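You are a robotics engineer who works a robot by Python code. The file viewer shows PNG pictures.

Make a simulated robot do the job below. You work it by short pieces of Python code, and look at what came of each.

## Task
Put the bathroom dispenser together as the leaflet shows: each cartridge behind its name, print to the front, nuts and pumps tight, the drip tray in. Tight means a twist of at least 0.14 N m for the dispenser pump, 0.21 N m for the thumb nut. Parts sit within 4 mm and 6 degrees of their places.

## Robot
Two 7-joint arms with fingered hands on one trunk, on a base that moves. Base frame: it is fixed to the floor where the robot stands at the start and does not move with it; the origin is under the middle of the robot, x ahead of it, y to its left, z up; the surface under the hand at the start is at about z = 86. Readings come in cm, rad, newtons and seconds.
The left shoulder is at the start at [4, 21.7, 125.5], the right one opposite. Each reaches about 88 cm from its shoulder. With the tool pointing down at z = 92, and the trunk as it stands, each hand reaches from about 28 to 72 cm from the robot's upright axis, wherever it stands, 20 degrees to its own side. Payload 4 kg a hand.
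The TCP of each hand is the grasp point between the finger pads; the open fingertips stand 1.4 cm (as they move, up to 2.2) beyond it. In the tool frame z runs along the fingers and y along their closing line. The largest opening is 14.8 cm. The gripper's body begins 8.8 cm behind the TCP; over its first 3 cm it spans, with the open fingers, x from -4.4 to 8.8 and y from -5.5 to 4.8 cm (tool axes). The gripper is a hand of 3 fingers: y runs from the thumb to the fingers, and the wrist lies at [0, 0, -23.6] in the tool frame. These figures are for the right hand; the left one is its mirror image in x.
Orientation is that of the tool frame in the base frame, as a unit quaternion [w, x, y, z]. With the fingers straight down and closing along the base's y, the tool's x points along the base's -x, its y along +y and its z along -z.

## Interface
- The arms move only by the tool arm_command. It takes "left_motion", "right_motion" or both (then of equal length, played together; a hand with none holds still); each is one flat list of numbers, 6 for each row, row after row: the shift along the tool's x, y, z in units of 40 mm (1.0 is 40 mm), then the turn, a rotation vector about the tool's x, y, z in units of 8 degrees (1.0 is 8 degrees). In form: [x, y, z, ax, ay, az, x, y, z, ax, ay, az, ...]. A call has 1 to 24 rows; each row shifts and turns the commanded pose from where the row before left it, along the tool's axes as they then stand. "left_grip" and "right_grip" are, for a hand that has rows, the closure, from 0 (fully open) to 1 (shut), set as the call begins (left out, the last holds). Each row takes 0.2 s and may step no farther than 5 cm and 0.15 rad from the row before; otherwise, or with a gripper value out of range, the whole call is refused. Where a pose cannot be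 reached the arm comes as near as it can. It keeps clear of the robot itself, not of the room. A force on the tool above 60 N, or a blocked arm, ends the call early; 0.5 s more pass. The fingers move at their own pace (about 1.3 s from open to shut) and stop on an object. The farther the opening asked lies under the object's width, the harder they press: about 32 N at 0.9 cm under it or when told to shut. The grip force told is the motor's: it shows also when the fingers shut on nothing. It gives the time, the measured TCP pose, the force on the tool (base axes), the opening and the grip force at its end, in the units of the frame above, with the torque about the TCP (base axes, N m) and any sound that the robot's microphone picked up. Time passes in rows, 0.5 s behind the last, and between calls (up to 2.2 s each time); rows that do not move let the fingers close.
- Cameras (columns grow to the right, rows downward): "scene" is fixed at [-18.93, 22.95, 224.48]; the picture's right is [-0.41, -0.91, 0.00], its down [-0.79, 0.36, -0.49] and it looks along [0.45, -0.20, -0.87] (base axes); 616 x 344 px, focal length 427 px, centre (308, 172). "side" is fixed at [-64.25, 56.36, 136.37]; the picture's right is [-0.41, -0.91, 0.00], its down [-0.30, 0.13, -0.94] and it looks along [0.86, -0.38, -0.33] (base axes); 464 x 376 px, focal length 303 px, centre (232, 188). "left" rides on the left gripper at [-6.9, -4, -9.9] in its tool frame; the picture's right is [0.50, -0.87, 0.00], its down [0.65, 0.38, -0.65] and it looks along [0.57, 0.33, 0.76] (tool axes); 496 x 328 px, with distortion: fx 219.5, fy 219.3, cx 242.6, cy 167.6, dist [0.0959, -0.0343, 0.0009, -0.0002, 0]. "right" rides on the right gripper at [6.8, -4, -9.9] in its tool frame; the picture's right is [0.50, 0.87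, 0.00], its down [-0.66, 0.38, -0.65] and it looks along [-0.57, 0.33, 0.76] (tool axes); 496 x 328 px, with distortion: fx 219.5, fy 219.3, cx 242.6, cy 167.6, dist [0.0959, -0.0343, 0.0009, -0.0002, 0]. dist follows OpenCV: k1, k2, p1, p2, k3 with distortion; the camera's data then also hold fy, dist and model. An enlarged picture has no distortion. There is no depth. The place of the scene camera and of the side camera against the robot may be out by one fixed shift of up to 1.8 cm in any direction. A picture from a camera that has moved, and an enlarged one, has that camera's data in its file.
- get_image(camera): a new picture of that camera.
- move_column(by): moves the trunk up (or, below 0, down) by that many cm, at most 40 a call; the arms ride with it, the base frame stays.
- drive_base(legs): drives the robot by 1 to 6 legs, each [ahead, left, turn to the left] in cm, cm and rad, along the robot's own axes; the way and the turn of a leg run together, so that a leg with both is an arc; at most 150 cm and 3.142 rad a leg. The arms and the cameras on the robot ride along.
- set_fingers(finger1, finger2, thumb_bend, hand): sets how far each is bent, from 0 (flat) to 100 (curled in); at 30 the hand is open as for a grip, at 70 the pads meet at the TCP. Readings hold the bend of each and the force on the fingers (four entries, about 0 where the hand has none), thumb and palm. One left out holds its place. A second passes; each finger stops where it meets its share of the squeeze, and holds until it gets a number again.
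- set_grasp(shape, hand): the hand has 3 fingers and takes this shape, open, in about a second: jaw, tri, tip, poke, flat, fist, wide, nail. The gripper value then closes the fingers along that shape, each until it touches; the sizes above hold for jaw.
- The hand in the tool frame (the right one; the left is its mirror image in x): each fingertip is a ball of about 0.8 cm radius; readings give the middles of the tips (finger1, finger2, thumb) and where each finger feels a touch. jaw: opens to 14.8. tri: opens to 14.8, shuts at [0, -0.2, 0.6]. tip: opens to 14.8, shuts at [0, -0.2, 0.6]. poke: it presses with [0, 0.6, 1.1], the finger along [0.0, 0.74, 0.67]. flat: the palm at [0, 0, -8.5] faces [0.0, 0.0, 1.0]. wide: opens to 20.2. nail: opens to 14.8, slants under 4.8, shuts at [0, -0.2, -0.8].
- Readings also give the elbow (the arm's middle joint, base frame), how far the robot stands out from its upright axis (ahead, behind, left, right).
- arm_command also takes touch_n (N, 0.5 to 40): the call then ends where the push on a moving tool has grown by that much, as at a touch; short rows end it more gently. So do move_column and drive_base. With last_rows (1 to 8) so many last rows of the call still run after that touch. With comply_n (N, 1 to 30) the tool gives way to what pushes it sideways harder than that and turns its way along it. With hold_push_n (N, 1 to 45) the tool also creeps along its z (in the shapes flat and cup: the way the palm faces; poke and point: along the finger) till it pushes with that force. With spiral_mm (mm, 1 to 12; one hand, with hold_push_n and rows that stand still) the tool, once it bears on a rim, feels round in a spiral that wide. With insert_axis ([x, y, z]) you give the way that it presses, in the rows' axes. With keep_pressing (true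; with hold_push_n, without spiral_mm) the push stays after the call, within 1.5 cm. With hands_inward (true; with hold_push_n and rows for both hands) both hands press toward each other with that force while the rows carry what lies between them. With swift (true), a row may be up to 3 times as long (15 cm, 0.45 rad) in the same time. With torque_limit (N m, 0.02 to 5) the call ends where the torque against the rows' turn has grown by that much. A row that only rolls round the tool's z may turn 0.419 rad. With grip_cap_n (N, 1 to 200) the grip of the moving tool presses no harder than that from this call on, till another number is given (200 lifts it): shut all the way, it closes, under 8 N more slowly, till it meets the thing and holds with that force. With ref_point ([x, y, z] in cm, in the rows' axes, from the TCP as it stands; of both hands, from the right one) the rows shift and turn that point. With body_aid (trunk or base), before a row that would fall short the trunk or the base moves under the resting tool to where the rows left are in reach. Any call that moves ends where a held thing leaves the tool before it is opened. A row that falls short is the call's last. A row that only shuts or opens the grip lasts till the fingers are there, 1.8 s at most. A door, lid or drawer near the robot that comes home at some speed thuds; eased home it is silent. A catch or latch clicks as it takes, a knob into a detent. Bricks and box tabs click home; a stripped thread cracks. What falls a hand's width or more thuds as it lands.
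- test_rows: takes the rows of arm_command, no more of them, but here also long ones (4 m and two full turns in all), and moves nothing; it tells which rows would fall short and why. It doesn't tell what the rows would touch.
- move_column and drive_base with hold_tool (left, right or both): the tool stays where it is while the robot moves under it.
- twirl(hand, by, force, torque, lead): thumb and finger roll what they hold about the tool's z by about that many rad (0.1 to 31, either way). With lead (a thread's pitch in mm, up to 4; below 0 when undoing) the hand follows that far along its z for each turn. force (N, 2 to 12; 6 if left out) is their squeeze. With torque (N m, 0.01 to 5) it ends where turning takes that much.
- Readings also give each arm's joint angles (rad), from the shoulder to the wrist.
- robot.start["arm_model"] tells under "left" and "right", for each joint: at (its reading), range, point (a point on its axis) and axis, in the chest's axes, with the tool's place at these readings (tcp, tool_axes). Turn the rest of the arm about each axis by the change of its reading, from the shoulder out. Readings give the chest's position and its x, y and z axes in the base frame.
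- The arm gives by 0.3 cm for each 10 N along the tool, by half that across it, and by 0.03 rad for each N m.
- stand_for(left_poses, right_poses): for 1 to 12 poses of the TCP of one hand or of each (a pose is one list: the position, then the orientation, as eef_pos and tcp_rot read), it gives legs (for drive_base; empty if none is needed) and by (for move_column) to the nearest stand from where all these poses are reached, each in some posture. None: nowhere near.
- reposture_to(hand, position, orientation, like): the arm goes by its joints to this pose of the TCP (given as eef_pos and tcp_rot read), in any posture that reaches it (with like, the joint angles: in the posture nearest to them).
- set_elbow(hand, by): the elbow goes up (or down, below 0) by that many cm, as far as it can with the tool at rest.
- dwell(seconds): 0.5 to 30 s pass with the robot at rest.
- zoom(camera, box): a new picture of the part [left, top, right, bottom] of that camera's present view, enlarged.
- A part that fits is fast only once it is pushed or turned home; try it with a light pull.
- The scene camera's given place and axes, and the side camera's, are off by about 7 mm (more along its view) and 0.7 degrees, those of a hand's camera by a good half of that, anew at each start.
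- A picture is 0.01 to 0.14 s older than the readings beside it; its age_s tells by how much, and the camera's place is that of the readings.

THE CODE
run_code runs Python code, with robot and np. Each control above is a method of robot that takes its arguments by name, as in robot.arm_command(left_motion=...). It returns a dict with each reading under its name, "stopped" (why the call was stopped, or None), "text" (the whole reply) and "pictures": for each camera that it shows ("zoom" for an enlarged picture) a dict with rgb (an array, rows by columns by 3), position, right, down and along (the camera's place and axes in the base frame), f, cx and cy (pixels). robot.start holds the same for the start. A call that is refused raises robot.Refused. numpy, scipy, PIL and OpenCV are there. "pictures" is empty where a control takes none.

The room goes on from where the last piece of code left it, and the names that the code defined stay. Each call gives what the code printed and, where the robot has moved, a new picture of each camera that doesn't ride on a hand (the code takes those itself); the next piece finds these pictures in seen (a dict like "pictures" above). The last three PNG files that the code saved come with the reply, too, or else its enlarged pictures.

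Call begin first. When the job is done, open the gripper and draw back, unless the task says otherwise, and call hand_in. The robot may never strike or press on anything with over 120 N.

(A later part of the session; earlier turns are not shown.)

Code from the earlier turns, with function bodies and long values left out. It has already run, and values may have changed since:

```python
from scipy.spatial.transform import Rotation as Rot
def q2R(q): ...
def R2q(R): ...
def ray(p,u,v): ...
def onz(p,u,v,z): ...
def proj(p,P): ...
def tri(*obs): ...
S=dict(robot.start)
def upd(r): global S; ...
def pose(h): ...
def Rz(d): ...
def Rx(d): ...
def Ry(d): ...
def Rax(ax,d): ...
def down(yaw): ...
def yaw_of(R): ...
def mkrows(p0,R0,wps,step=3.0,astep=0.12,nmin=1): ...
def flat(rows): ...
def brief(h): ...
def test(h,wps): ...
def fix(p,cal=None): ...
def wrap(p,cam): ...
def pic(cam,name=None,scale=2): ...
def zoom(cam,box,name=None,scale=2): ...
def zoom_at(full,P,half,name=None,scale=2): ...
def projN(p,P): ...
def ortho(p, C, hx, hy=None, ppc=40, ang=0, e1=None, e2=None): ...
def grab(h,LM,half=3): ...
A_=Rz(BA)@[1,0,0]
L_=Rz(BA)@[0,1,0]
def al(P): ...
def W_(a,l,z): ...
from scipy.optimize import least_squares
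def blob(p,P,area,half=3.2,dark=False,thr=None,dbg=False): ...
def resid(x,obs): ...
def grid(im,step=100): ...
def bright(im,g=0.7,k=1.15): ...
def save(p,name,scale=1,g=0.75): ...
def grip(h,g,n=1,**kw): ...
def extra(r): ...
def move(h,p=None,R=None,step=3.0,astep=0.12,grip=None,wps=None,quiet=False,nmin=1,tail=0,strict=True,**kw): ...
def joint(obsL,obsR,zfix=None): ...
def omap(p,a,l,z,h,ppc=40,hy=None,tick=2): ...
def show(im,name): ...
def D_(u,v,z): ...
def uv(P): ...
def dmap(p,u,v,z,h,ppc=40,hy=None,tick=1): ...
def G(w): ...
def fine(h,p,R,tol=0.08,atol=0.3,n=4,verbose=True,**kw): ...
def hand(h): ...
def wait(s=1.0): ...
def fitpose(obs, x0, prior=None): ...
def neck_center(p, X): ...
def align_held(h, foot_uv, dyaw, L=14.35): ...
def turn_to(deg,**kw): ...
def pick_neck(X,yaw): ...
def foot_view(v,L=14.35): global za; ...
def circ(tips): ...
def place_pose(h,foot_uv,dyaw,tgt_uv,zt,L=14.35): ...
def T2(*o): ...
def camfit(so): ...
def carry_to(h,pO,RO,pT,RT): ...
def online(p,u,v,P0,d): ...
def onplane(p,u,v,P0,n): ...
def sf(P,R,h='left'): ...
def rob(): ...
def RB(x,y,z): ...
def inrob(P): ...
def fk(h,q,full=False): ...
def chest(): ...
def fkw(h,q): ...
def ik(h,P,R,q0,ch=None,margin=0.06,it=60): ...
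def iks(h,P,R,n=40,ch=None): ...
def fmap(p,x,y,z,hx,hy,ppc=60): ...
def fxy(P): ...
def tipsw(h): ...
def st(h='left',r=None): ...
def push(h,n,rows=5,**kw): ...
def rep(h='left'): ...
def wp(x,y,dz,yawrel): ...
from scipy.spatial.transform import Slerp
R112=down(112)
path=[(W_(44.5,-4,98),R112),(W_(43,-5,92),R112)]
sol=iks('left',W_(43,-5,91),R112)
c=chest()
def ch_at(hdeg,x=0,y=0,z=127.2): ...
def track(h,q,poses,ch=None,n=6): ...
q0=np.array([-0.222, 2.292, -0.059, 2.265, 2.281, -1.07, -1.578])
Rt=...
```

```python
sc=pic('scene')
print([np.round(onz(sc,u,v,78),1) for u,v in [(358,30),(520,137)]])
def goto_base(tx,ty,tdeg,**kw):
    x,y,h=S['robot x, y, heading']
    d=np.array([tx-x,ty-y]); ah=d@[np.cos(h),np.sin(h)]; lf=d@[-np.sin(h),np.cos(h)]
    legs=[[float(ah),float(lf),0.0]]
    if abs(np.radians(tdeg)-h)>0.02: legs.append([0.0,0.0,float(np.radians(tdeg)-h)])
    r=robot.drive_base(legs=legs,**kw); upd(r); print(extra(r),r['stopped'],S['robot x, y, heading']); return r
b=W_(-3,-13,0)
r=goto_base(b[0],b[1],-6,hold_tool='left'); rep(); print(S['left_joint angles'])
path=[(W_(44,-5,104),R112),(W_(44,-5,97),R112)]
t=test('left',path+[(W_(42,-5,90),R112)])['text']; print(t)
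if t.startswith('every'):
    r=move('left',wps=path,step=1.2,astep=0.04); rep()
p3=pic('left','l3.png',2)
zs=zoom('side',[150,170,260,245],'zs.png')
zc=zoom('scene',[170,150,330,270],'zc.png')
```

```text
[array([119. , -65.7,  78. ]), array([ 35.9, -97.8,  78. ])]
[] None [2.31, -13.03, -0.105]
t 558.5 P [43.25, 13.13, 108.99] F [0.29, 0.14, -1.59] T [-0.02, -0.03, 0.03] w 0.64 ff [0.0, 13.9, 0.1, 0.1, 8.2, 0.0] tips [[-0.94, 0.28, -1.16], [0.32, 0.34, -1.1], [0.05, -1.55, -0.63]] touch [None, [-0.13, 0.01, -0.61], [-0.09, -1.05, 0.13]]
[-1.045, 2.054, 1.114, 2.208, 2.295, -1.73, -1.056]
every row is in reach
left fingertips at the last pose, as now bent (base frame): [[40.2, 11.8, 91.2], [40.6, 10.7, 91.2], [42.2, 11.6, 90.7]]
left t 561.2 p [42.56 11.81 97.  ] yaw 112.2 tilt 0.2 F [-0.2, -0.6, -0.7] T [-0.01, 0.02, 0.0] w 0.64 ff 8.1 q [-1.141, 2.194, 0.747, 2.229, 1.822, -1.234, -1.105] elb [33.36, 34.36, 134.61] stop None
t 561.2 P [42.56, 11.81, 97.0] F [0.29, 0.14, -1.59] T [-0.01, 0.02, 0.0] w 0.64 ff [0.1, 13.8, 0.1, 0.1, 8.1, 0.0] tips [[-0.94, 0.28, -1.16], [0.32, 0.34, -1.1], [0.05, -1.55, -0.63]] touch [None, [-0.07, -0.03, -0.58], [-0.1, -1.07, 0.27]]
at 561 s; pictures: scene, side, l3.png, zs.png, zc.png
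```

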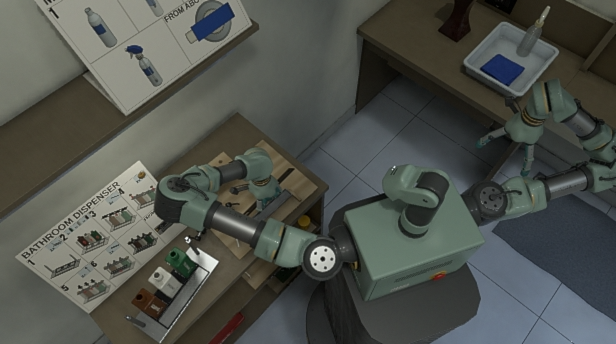

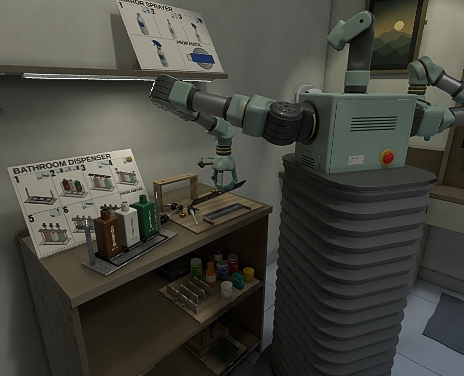

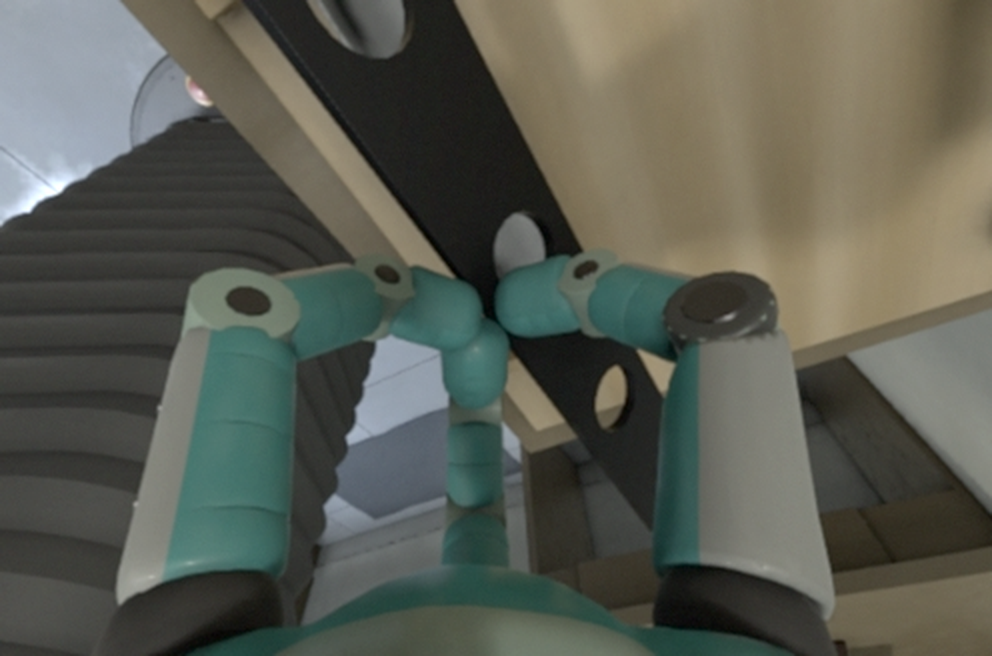

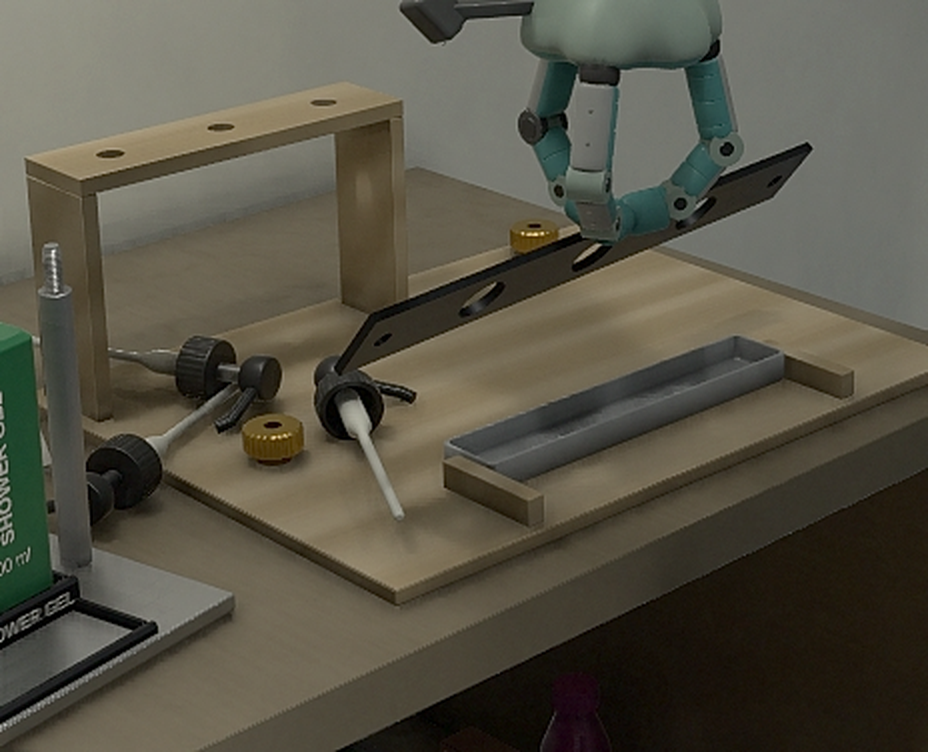

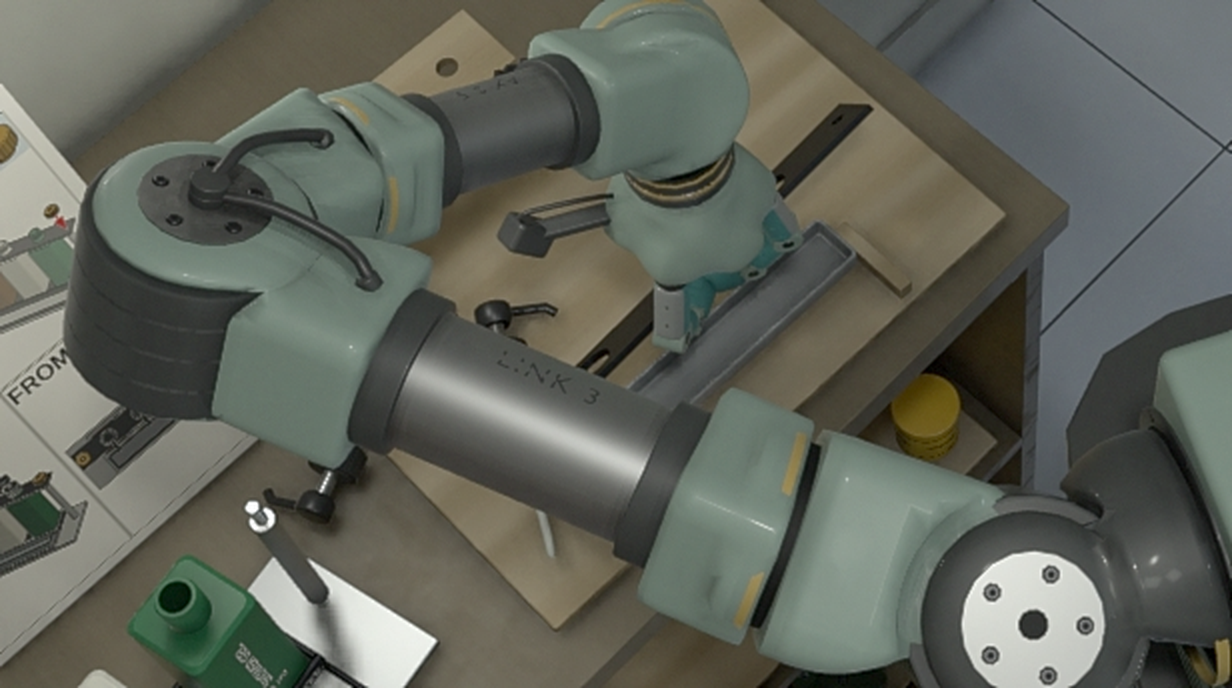

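```python
def Z(p,u,v,z): return np.round(al(onz(p,u/2,v/2,z)),2)
print('tray',[Z(zs,*uv_,88.37) for uv_ in [(446,442),(738,337),(786,352)]])
print('batL',[Z(zs,*uv_,88.47) for uv_ in [(445,462),(460,456),(530,502),(544,495)]])
print('batR',[Z(zs,*uv_,88.47) for uv_ in [(840,374),(853,369)]], 'bottom',Z(zs,840,398,86.87),Z(zs,530,527,86.87))
print('tubeA',Z(zs,399,517,87.12),Z(zs,349,404,88.45))
# plate pose fit: bottom face corners + hole centres (side), holes (left cam)
def plate_pts(x):
    C=x[:3]; Rp=Rz(x[3])@Rax(np.array([0,1.,0]),x[5])@Rax(np.array([1.,0,0]),x[4])
    return lambda s,t,n: C+Rp@np.array([s,t,n])
# plate frame: x along +L (left), y = toward the robot (-A), z = top normal
obs=[(zs,(384,314),(15,2.185,-0.2)),(zs,(340,372),(15,-2.185,-0.2)),(zs,(812,149),(-15,2.185,-0.2)),(zs,(779,195),(-15,-2.185,-0.2)),(zs,(383,340),(13.5,0,-0.2)),(zs,(775,181),(-13.5,0,-0.2)),(zs,(482,298),(7.4,0,-0.2)),(p3,(613,398),(-7.4,0,0.2)),(p3,(525,252),(0,0,0.2))]
def res(x):
    f=plate_pts(x); o=[]
    for p,uv_,X in obs:
        w=1.0 if p is zs else 0.3
        o+=list((np.array(proj(p,f(*X))).ravel()[:2]-np.array(uv_)/2)*w)
    return np.array(o)
x0=np.r_[W_(45.5,-5,96),112,50,0]
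s=least_squares(res,x0); print(al(s.x[:3]),s.x[3:],np.round(s.fun,1))
f=plate_pts(s.x)
for X in [(15,-2.185,-0.2),(-15,-2.185,-0.2),(0,-2.185,-0.2),(0,2.185,-0.2),(0,1.73,0)]: print(X,al(f(*X)))
print(al(pose('left')[0]))
```

```text
tray [array([45.63,  4.82, 88.37]), array([ 45.08, -14.53,  88.37]), array([ 41.91, -14.76,  88.37])]
batL [array([43.77,  6.45, 88.47]), array([43.78,  5.53, 88.47]), array([37.81,  6.56, 88.47]), array([37.9 ,  5.63, 88.47])]
batR [array([ 37.84, -14.32,  88.47]), array([ 37.81, -15.27,  88.47])] bottom [ 38.28 -14.87  86.87] [38.4   6.07 86.87]
tubeA [42.97  9.89 87.12] [52.29  5.33 88.45]
[45.563 -4.705 95.596] [114.272  50.696   1.725] [-3.   2.3  1.   0.3  1.2 -0.4 -2.3  1.4  1.1 -2.1  0.3 -0.2  1.1 -0.7  0.2  0.3 -0.1  1.4]
(15, -2.185, -0.2) [46.199 10.271 93.328]
(-15, -2.185, -0.2) [ 47.388 -19.692  94.231]
(0, -2.185, -0.2) [46.794 -4.711 93.78 ]
(0, 2.185, -0.2) [44.024 -4.719 97.16 ]
(0, 1.73, 0) [44.467 -4.708 96.934]
[43.885 -4.993 97.   ]
at 561 s; pictures: none, as the robot has not moved
```

```python
for nm,top,bot in [('batL',(530,502),(530,527)),('batR',(840,374),(840,398)),('trayRF',(786,352),(786,378))]:
    B=onz(zs,bot[0]/2,bot[1]/2,86.87)
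    hs=np.linspace(0.8,2,121); e=[abs(np.array(proj(zs,B+[0,0,h])).ravel()[1]-top[1]/2) for h in hs]; print(nm,hs[np.argmin(e)],al(B))
P,R=pose('left')
Rp=Rz(s.x[3])@Rax(np.array([0,1.,0]),s.x[5])@Rax(np.array([1.,0,0]),s.x[4])
T_R=R.T@Rp; T_p=R.T@(s.x[:3]-P)
Rp1=Rz(112-0.8)@Rax(np.array([1.,0,0]),s.x[4])
Rh=Rp1@T_R.T
edge=Rh@(T_p+T_R@np.array([0,-2.185,-0.2]))
print(yaw_of(Rh),Rh[:,2],edge@A_,edge@L_,edge[2])
Ptgt=W_(41.6,-6.3,88.2)-edge
print(al(Ptgt))
piv=W_(41.6,-6.3,88.2)
def arc(th): 
    return Ptgt+(-A_*3.92*(np.cos(np.radians(th))-np.cos(np.radians(50.7)))+np.array([0,0,3.92*(np.sin(np.radians(th))-np.sin(np.radians(50.7)))]))
t=test('left',[(Ptgt+[0,0,3],Rh),(Ptgt,Rh),(arc(5),Rh)])['text']; print(t)
if t.startswith('every'):
    r=move('left',Ptgt+[0,0,1.5],Rh,step=0.8,astep=0.03); 
    fine('left',Ptgt+[0,0,1.2],Rh)
    rep()
    zs2=zoom('side',[180,185,260,240],'zs.png')
    p3=pic('left','l3.png',2)
```

```text
batL 1.24 [38.396  6.068 86.87 ]
batR 1.31 [ 38.284 -14.869  86.87 ]
trayRF 1.44 [ 41.991 -14.877  86.87 ]
109.10326253334081 [-0.01   0.025 -1.   ] 2.9209497735804093 0.22292426428457657 -3.213758817463991
[38.679 -6.523 91.414]
left hand would fall short: row 4 (row 4: joint 1, 2 at its end (1 is at the shoulder); short by 2.3 cm and 0.0 rad; another posture of the arm reaches the last pose; with body_aid the robot looks for a place from which the rows are in reach)
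left fingertips at the last pose, as now bent (base frame): [[36.5, 8.7, 89.9], [36.9, 7.5, 89.9], [38.5, 8.4, 89.4]]
at 561 s; pictures: scene, side
```

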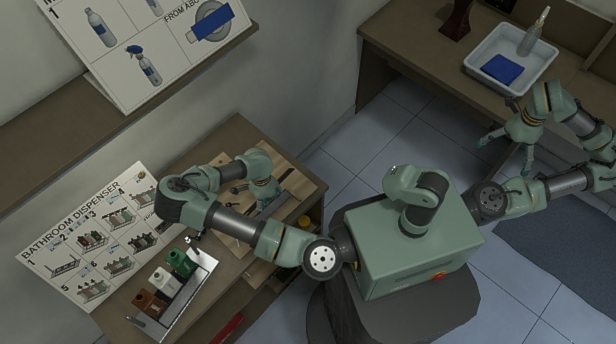

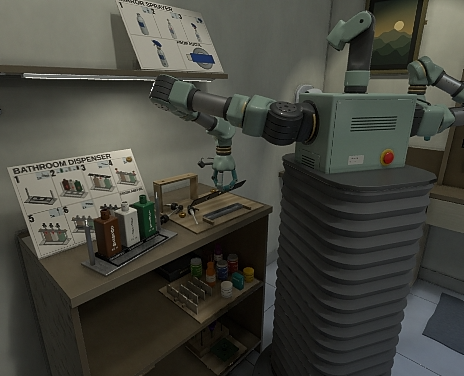

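```python
r=robot.move_column(by=-9,hold_tool='left'); upd(r); print(extra(r),r['stopped'],S['chest position'],S['left_joint angles'],S['right_eef_pos'])
Ptgt=W_(41.5,-6.3,88.15)-edge
t=test('left',[(Ptgt+[0,0,3],Rh),(Ptgt,Rh),(arc(5),Rh)])['text']; print(t)
if t.startswith('every'):
    r=move('left',Ptgt+[0,0,1.5],Rh,step=0.8,astep=0.03); 
    fine('left',Ptgt+[0,0,1.2],Rh)
    rep()
    zs2=zoom('side',[180,185,260,240],'zs.png')
    p3=pic('left','l3.png',2)
```

```text
[] None [2.46, -12.88, 118.25] [-0.869, 2.189, 0.742, 2.248, 2.131, -1.37, -1.166] [17.4, -56.58, 110.36]
every row is in reach
left fingertips at the last pose, as now bent (base frame): [[36.4, 8.6, 89.7], [36.8, 7.4, 89.7], [38.4, 8.3, 89.2]]
left t 565.5 p [38.33  8.52 92.86] yaw 109.0 tilt 1.9 F [-0.4, -0.2, -1.8] T [0.0, 0.04, -0.01] w 0.64 ff 7.9 q [-0.991, 2.297, 0.745, 2.405, 1.927, -1.272, -0.951] elb [33.6, 31.79, 130.29] stop None
fine 3 err [ 0.027  0.046 -0.084] ang 0.07 F [0.5, 0.7, -2.5]
t 567.8 P [38.24, 8.45, 92.48] F [0.29, 0.14, -1.59] T [-0.04, 0.03, -0.01] w 0.64 ff [0.0, 14.0, 0.0, 0.0, 8.1, 0.0] tips [[-0.94, 0.28, -1.16], [0.32, 0.34, -1.1], [0.05, -1.55, -0.63]] touch [None, [-0.07, -0.01, -0.6], [-0.08, -1.06, 0.18]]
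at 568 s; pictures: scene, side, zs.png, l3.png
```

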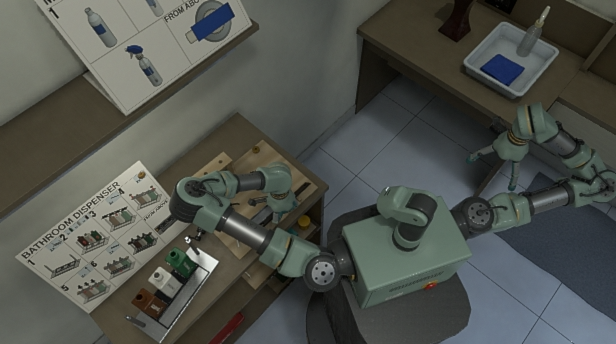

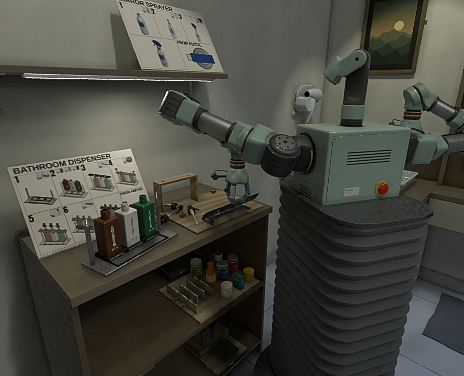

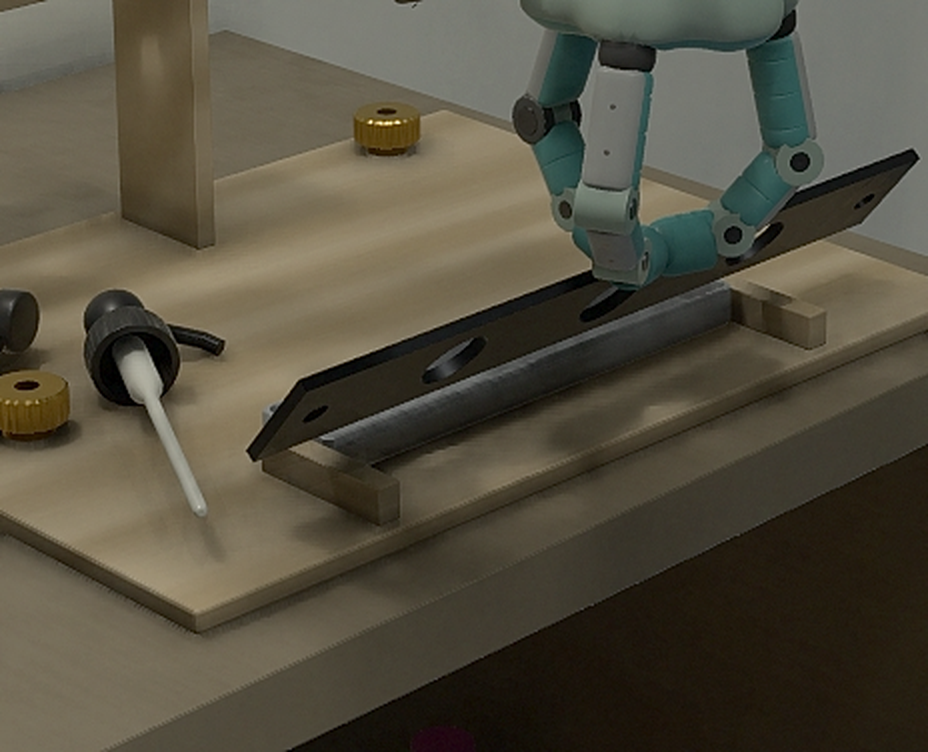

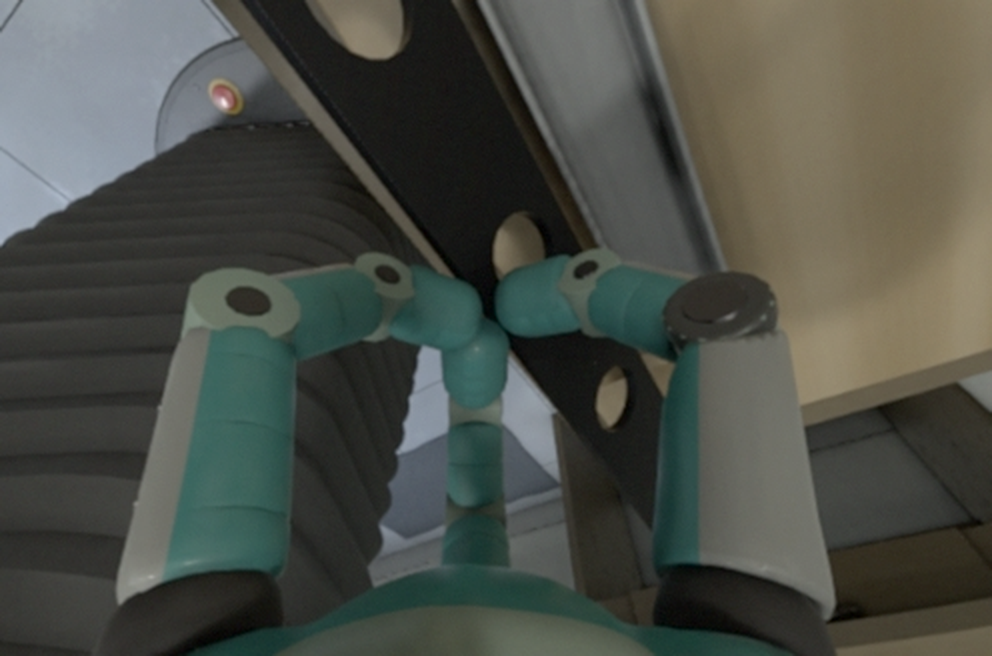

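```python
obs=[(zs2,(308,387),(15,2.185,-0.2)),(zs2,(255,460),(15,-2.185,-0.2)),(zs2,(920,158),(-15,2.185,-0.2)),(zs2,(316,415),(13.5,0,-0.2)),(zs2,(866,201),(-13.5,0,-0.2)),(zs2,(455,361),(7.4,0,-0.2)),(p3,(613,399),(-7.4,0,0.2)),(p3,(524,252),(0,0,0.2))]
def res(x):
    f=plate_pts(x); o=[]
    for p,uv_,X in obs:
        w=1.0 if p is zs2 else 0.5
        o+=list((np.array(proj(p,f(*X))).ravel()[:2]-np.array(uv_)/2)*w)
    return np.array(o)
s=least_squares(res,np.r_[W_(40,-6,91),112,50,0]); print(al(s.x[:3]),s.x[3:],np.round(s.fun,1))
f=plate_pts(s.x)
for X in [(11.5,-2.185,-0.2),(-9,-2.185,-0.2),(0,1.73,0)]: print(X,al(f(*X)))
P,R=pose('left')
r=move('left',P+A_*0.15+np.array([0,0,-1.8]),Rh,step=0.15,touch_n=1.5,strict=False); print(extra(r)); wait(1); rep(); print(al(pose('left')[0]))
zs2=zoom('side',[180,185,260,240],'zs.png')
p3=pic('left','l3.png',2)
```

```text
[40.22  -6.368 90.886] [111.271  51.545   0.36 ] [-0.8  1.3  0.4  0.8 -0.1  0.2  0.1 -1.3 -0.5  0.5 -0.1 -0.9  0.1 -0.1 -0.1  2.1]
(11.5, -2.185, -0.2) [41.568  5.105 88.978]
(-9, -2.185, -0.2) [ 41.307 -15.393  89.107]
(0, 1.73, 0) [39.144 -6.345 92.241]
   ! ["stopped in row 11 (left hand): the force on the tool changed by as much as was asked; the commanded pose now lies on the row's line, as far along as the tool got"]
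left t 570.6 p [38.26  8.31 91.21] yaw 109.0 tilt 1.7 F [0.1, 0.3, -0.4] T [0.01, 0.02, 0.03] w 0.61 ff 7.7 q [-1.011, 2.33, 0.693, 2.403, 1.843, -1.201, -0.937] elb [34.82, 30.81, 130.14] stop stopped in row 11 (left hand): the force on the tool changed by as much as was asked; the commanded pose now lies on the row's line, as far along as the tool got
["stopped in row 11 (left hand): the force on the tool changed by as much as was asked; the commanded pose now lies on the row's line, as far along as the tool got"]
t 571.6 P [38.26, 8.3, 91.22] F [0.21, 0.05, -1.57] T [0.02, 0.0, -0.02] w 0.61 ff [0.1, 13.5, 0.1, 0.0, 7.6, 0.0] tips [[-0.94, 0.28, -1.16], [0.28, 0.46, -1.08], [0.05, -1.55, -0.63]] touch [None, [-0.11, 0.06, -0.62], [-0.06, -1.14, 0.14]]
[38.583 -6.637 91.22 ]
at 572 s; pictures: scene, side, zs.png, l3.png
```

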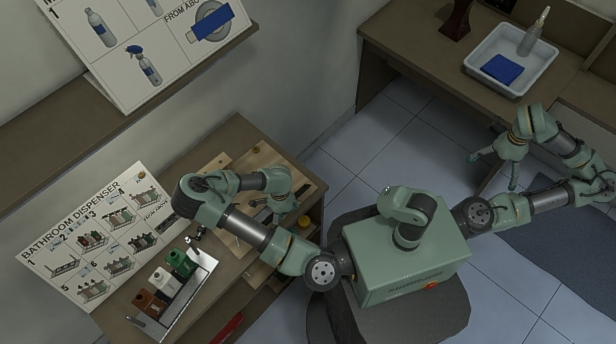

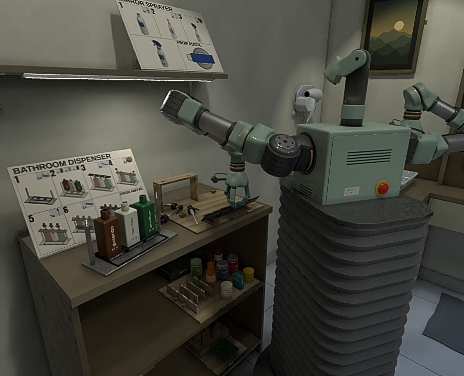

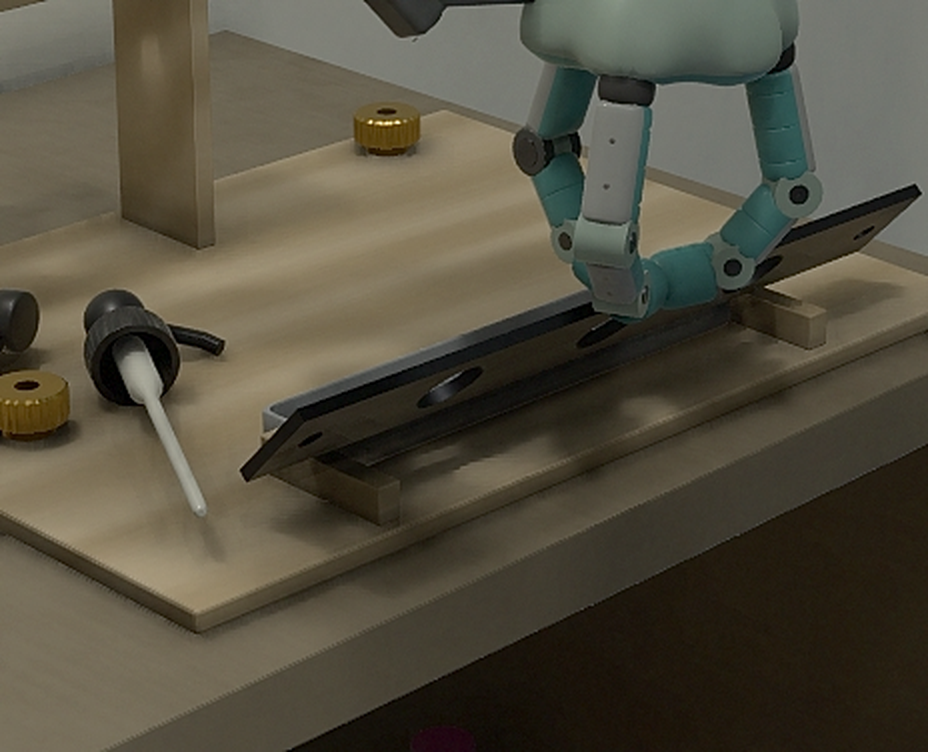

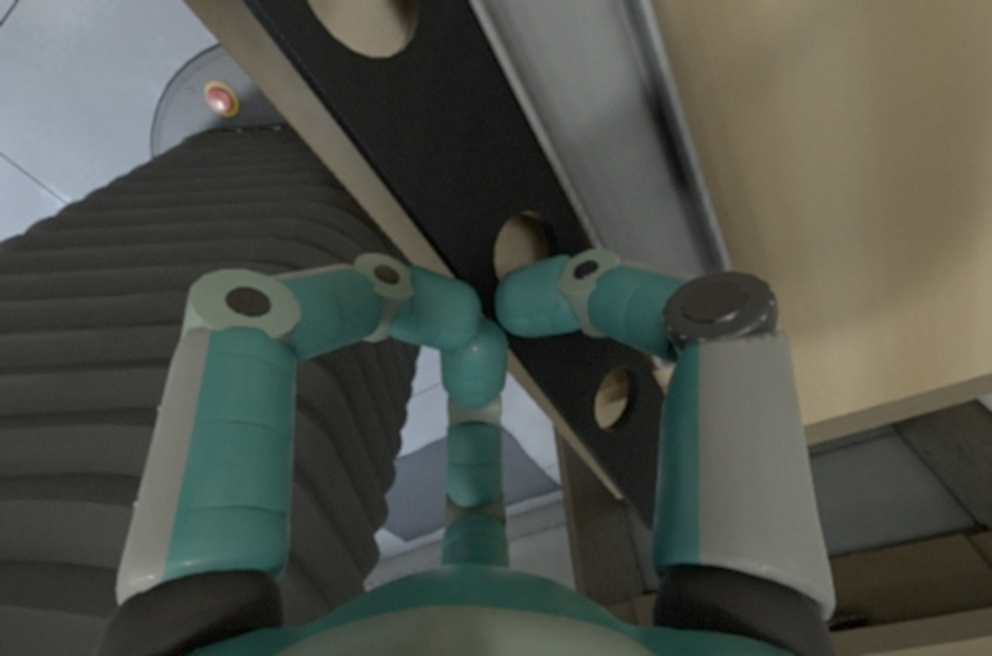

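```python
P,R=pose('left')
wps=[(P-A_*0.45+np.array([0,0,-0.8]),Rh),(P-A_*0.7+np.array([0,0,-1.5]),Rh),(P-A_*0.8+np.array([0,0,-2.1]),Rh)]
r=move('left',wps=wps,step=0.15,touch_n=5,strict=False); print(extra(r)); wait(1); rep(); print(al(pose('left')[0]))
zs2=zoom('side',[180,185,260,240],'zs.png')
p3=pic('left','l3.png',2)
```

```text
left t 575.5 p [37.6   7.98 89.24] yaw 109.1 tilt 1.5 F [-0.1, -0.2, 0.1] T [0.0, 0.0, 0.02] w 0.7 ff 7.6 q [-1.075, 2.339, 0.681, 2.416, 1.747, -1.171, -0.885] elb [35.63, 30.72, 128.7] stop None
[]
t 576.5 P [37.61, 7.99, 89.24] F [-0.7, -0.55, -0.63] T [-0.02, -0.01, 0.03] w 0.7 ff [0.0, 11.0, 0.0, 0.0, 6.6, 0.1] tips [[-0.86, 0.37, -0.98], [0.32, 0.57, -0.83], [-0.04, -1.45, -0.82]] touch [None, [-0.06, 0.24, -0.46], [0.39, -0.88, -0.11]]
[37.864 -6.681 89.24 ]
at 577 s; pictures: scene, side, zs.png, l3.png
```

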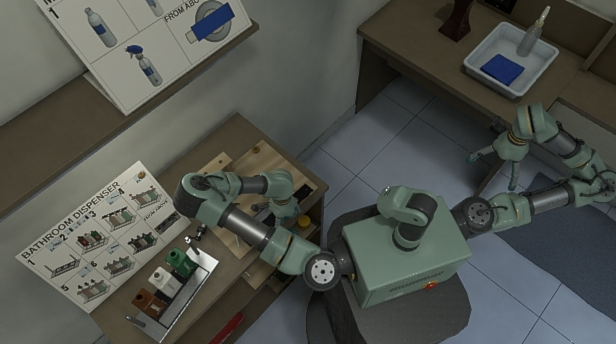

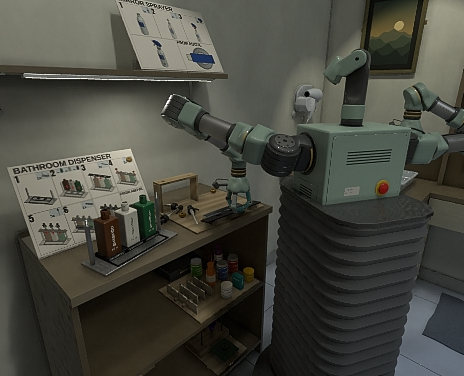

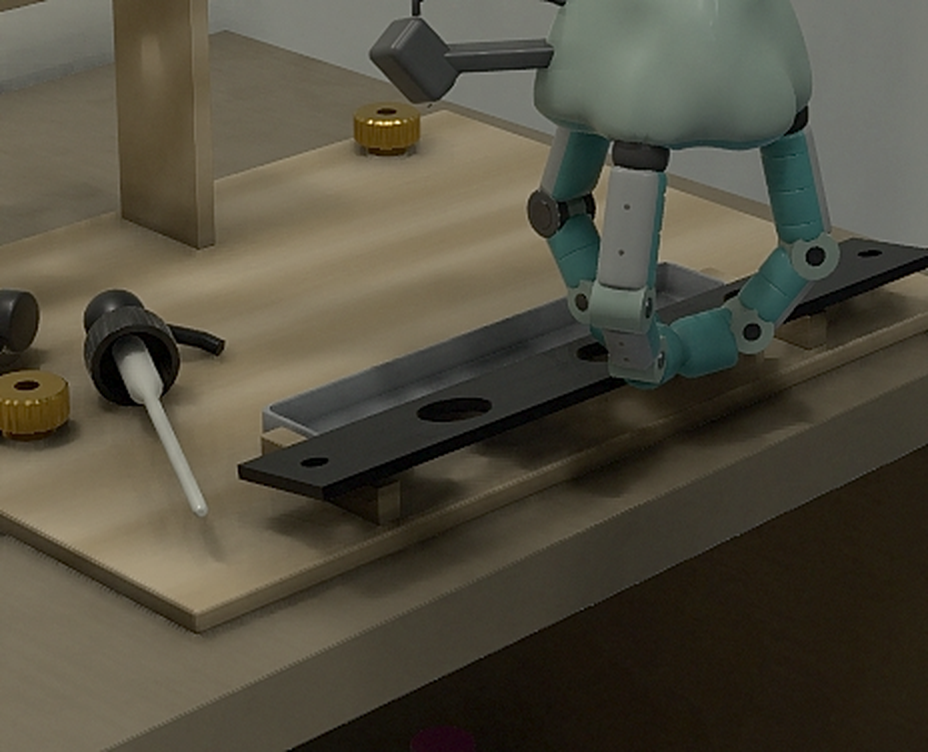

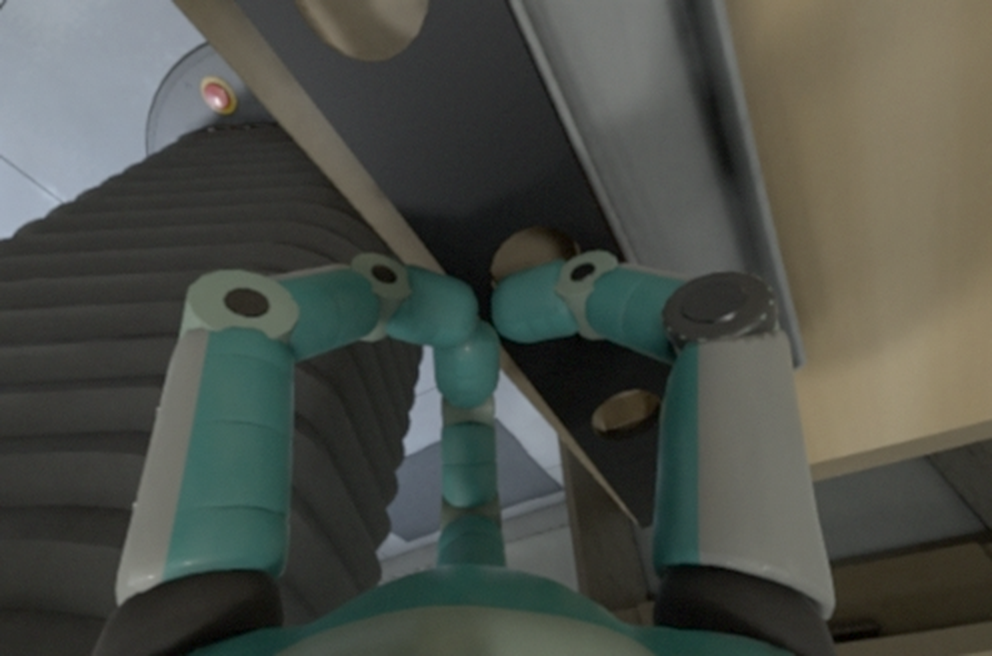

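```python
P,R=pose('left')
r=move('left',P+np.array([0,0,-0.6]),Rh,step=0.12,touch_n=3,strict=False); print(extra(r)); wait(0.5); rep(); print(al(pose('left')[0]))
P,R=pose('left')
r=move('left',P+A_*1.5,Rh,step=0.15,touch_n=4,strict=False); print(extra(r)); wait(0.5); rep(); print(al(pose('left')[0]))
zs2=zoom('side',[180,185,260,240],'zs.png')
p3=pic('left','l3.png',2)
```

```text
left t 577.9 p [37.61  8.08 88.44] yaw 109.1 tilt 1.4 F [0.3, -0.2, 0.2] T [-0.02, -0.01, 0.02] w 0.72 ff 8.4 q [-1.093, 2.34, 0.677, 2.414, 1.721, -1.166, -0.874] elb [35.45, 30.49, 128.74] stop None
[]
t 578.4 P [37.59, 8.08, 88.44] F [0.69, 0.6, 0.36] T [0.0, -0.08, 0.05] w 0.72 ff [0.0, 11.2, 0.1, 0.1, 8.1, 0.0] tips [[-0.86, 0.37, -0.98], [0.32, 0.57, -0.83], [-0.04, -1.45, -0.82]] touch [None, [-0.1, 0.2, -0.44], [0.31, -0.92, -0.12]]
[37.88 -6.59 88.44]
left t 580.9 p [38.82  8.49 88.72] yaw 109.1 tilt 1.7 F [-1.4, -1.5, -0.1] T [0.0, -0.02, 0.0] w 0.73 ff 8.1 q [-1.084, 2.342, 0.67, 2.368, 1.752, -1.162, -0.93] elb [35.91, 30.38, 128.63] stop None
[]
t 581.4 P [38.93, 8.6, 88.65] F [-0.36, -0.13, 0.15] T [-0.05, -0.03, 0.01] w 0.41 ff [0.0, 6.7, 0.0, 0.1, 3.8, 0.0] tips [[-0.85, 0.28, -0.99], [0.36, 0.19, -0.83], [-0.01, -0.98, -0.9]] touch [None, [0.02, 0.18, -0.53], [0.32, -0.48, -0.39]]
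[39.317 -6.61  88.65 ]
at 582 s; pictures: scene, side, zs.png, l3.png
```

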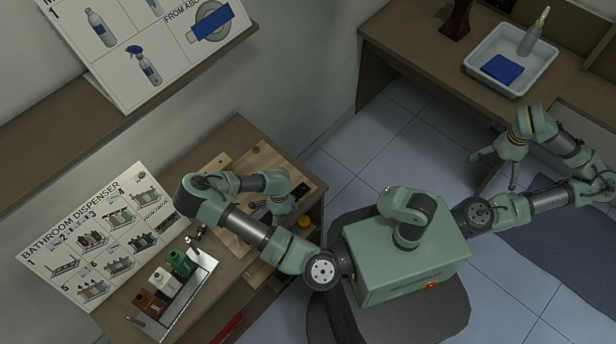

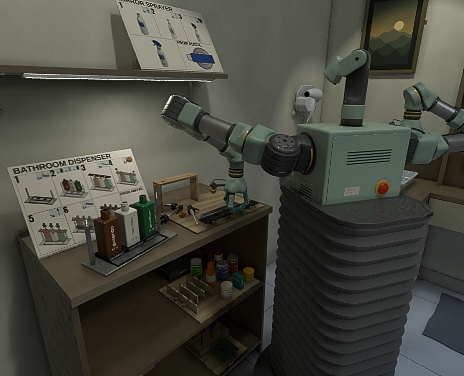

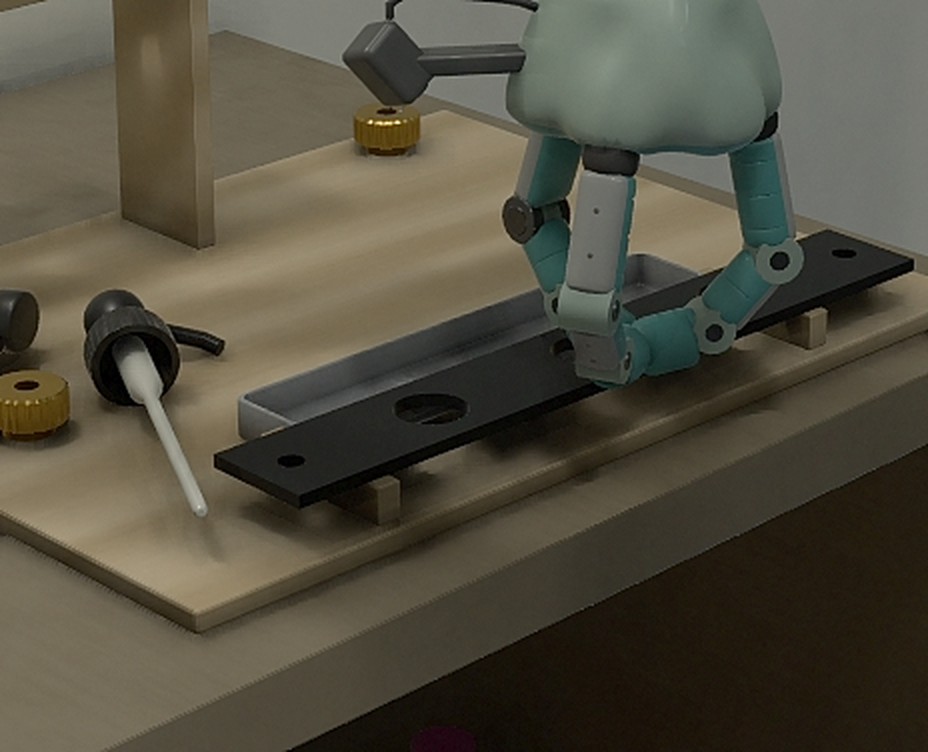

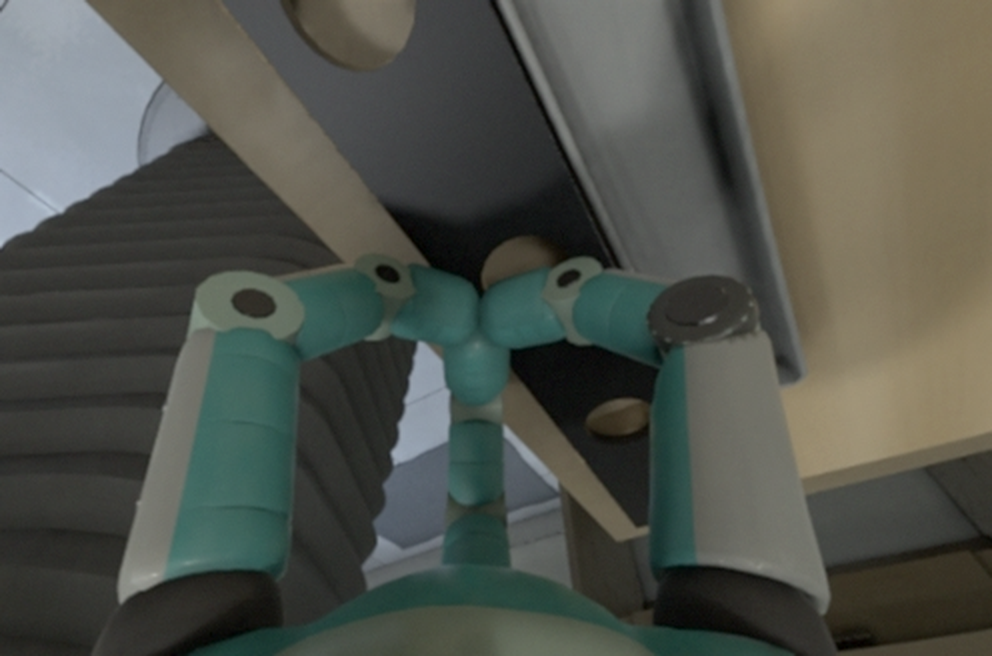

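```python
P,R=pose('left')
r=move('left',P+np.array([0,0,1.5]),R,step=0.4)
r=move('left',W_(44,-3,103),R112,step=2)
r=robot.set_grasp(shape='jaw',hand='left'); upd(r)
r=robot.move_column(by=7); upd(r)
brief('left')
p3=pic('left','l3.png',2)
show(omap(p3,44,-5,88.5,9,ppc=30,hy=18),'m.png')
zs2=zoom('side',[180,185,260,240],'zs.png')
```

```text
! ['stopped in row 4 (left hand): the held thing left the tool; the commanded pose is now the measured one']
left t 582.7 p [38.82  8.67 89.07] yaw 109.0 tilt 1.8 F [-0.2, 0.3, 0.3] T [0.03, 0.02, -0.03] w 0.01 ff 8.0 q [-1.066, 2.335, 0.679, 2.372, 1.78, -1.176, -0.939] elb [35.46, 30.69, 128.59] stop stopped in row 4 (left hand): the held thing left the tool; the commanded pose is now the measured one
Traceback (most recent call last):
  File "code110", line 2, in <module>
    r=move('left',P+np.array([0,0,1.5]),R,step=0.4)
  File "code17", line 20, in move
    raise RuntimeError('not reached %.2f cm %.1f deg %s'%(err,ea,r['stopped']))
RuntimeError: not reached 1.09 cm 0.1 deg stopped in row 4 (left hand): the held thing left the tool; the commanded pose is now the measured one
at 583 s; pictures: scene, side
```

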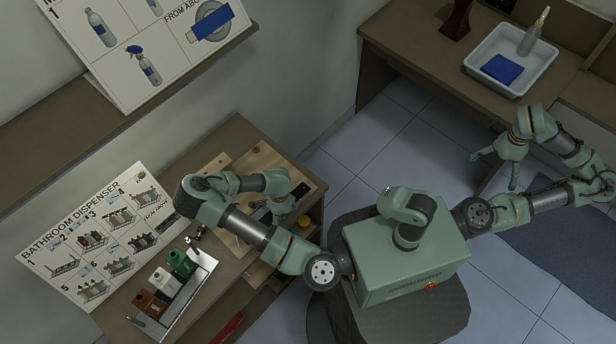

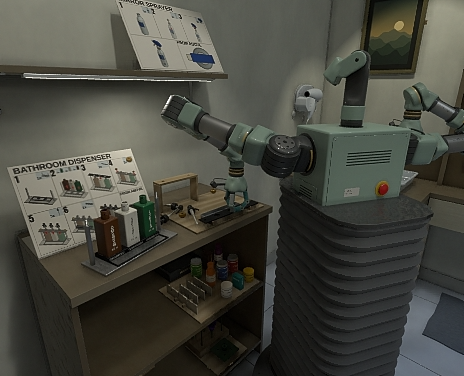

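```python
P,R=pose('left')
r=move('left',P+np.array([0,0,2.5]),R,step=0.5)
r=move('left',W_(44,-3,103),R112,step=2)
r=robot.set_grasp(shape='jaw',hand='left'); upd(r)
r=robot.move_column(by=7); upd(r)
brief('left')
p3=pic('left','l3.png',2)
show(omap(p3,44,-5,88.5,9,ppc=30,hy=18),'m.png')
zs2=zoom('side',[180,185,260,240],'zs.png')
```

```text
left t 584.0 p [38.8   8.67 91.46] yaw 109.0 tilt 1.8 F [0.4, -0.8, -1.2] T [0.0, -0.03, 0.0] w 0.01 ff 7.5 q [-0.984, 2.334, 0.674, 2.386, 1.868, -1.19, -0.974] elb [34.35, 31.11, 130.71] stop None
left t 586.3 p [ 41.89  13.7  103.  ] yaw 112.0 tilt 0.3 F [0.4, 0.3, 0.9] T [-0.04, 0.01, -0.02] w 0.01 ff 8.2 q [-0.609, 2.176, 0.641, 2.224, 2.358, -1.459, -1.279] elb [26.07, 35.59, 134.85] stop None
left t 588.7 p [ 41.88  13.67 109.97] yaw 112.2 tilt 0.3 F [-0.4, 0.3, -1.0] T [0.03, 0.02, -0.03] w 14.7 ff 0.1 q [-0.613, 2.173, 0.648, 2.227, 2.354, -1.463, -1.272] elb [26.04, 35.6, 142.01] stop None
at 589 s; pictures: scene, side, l3.png, m.png, zs.png
```

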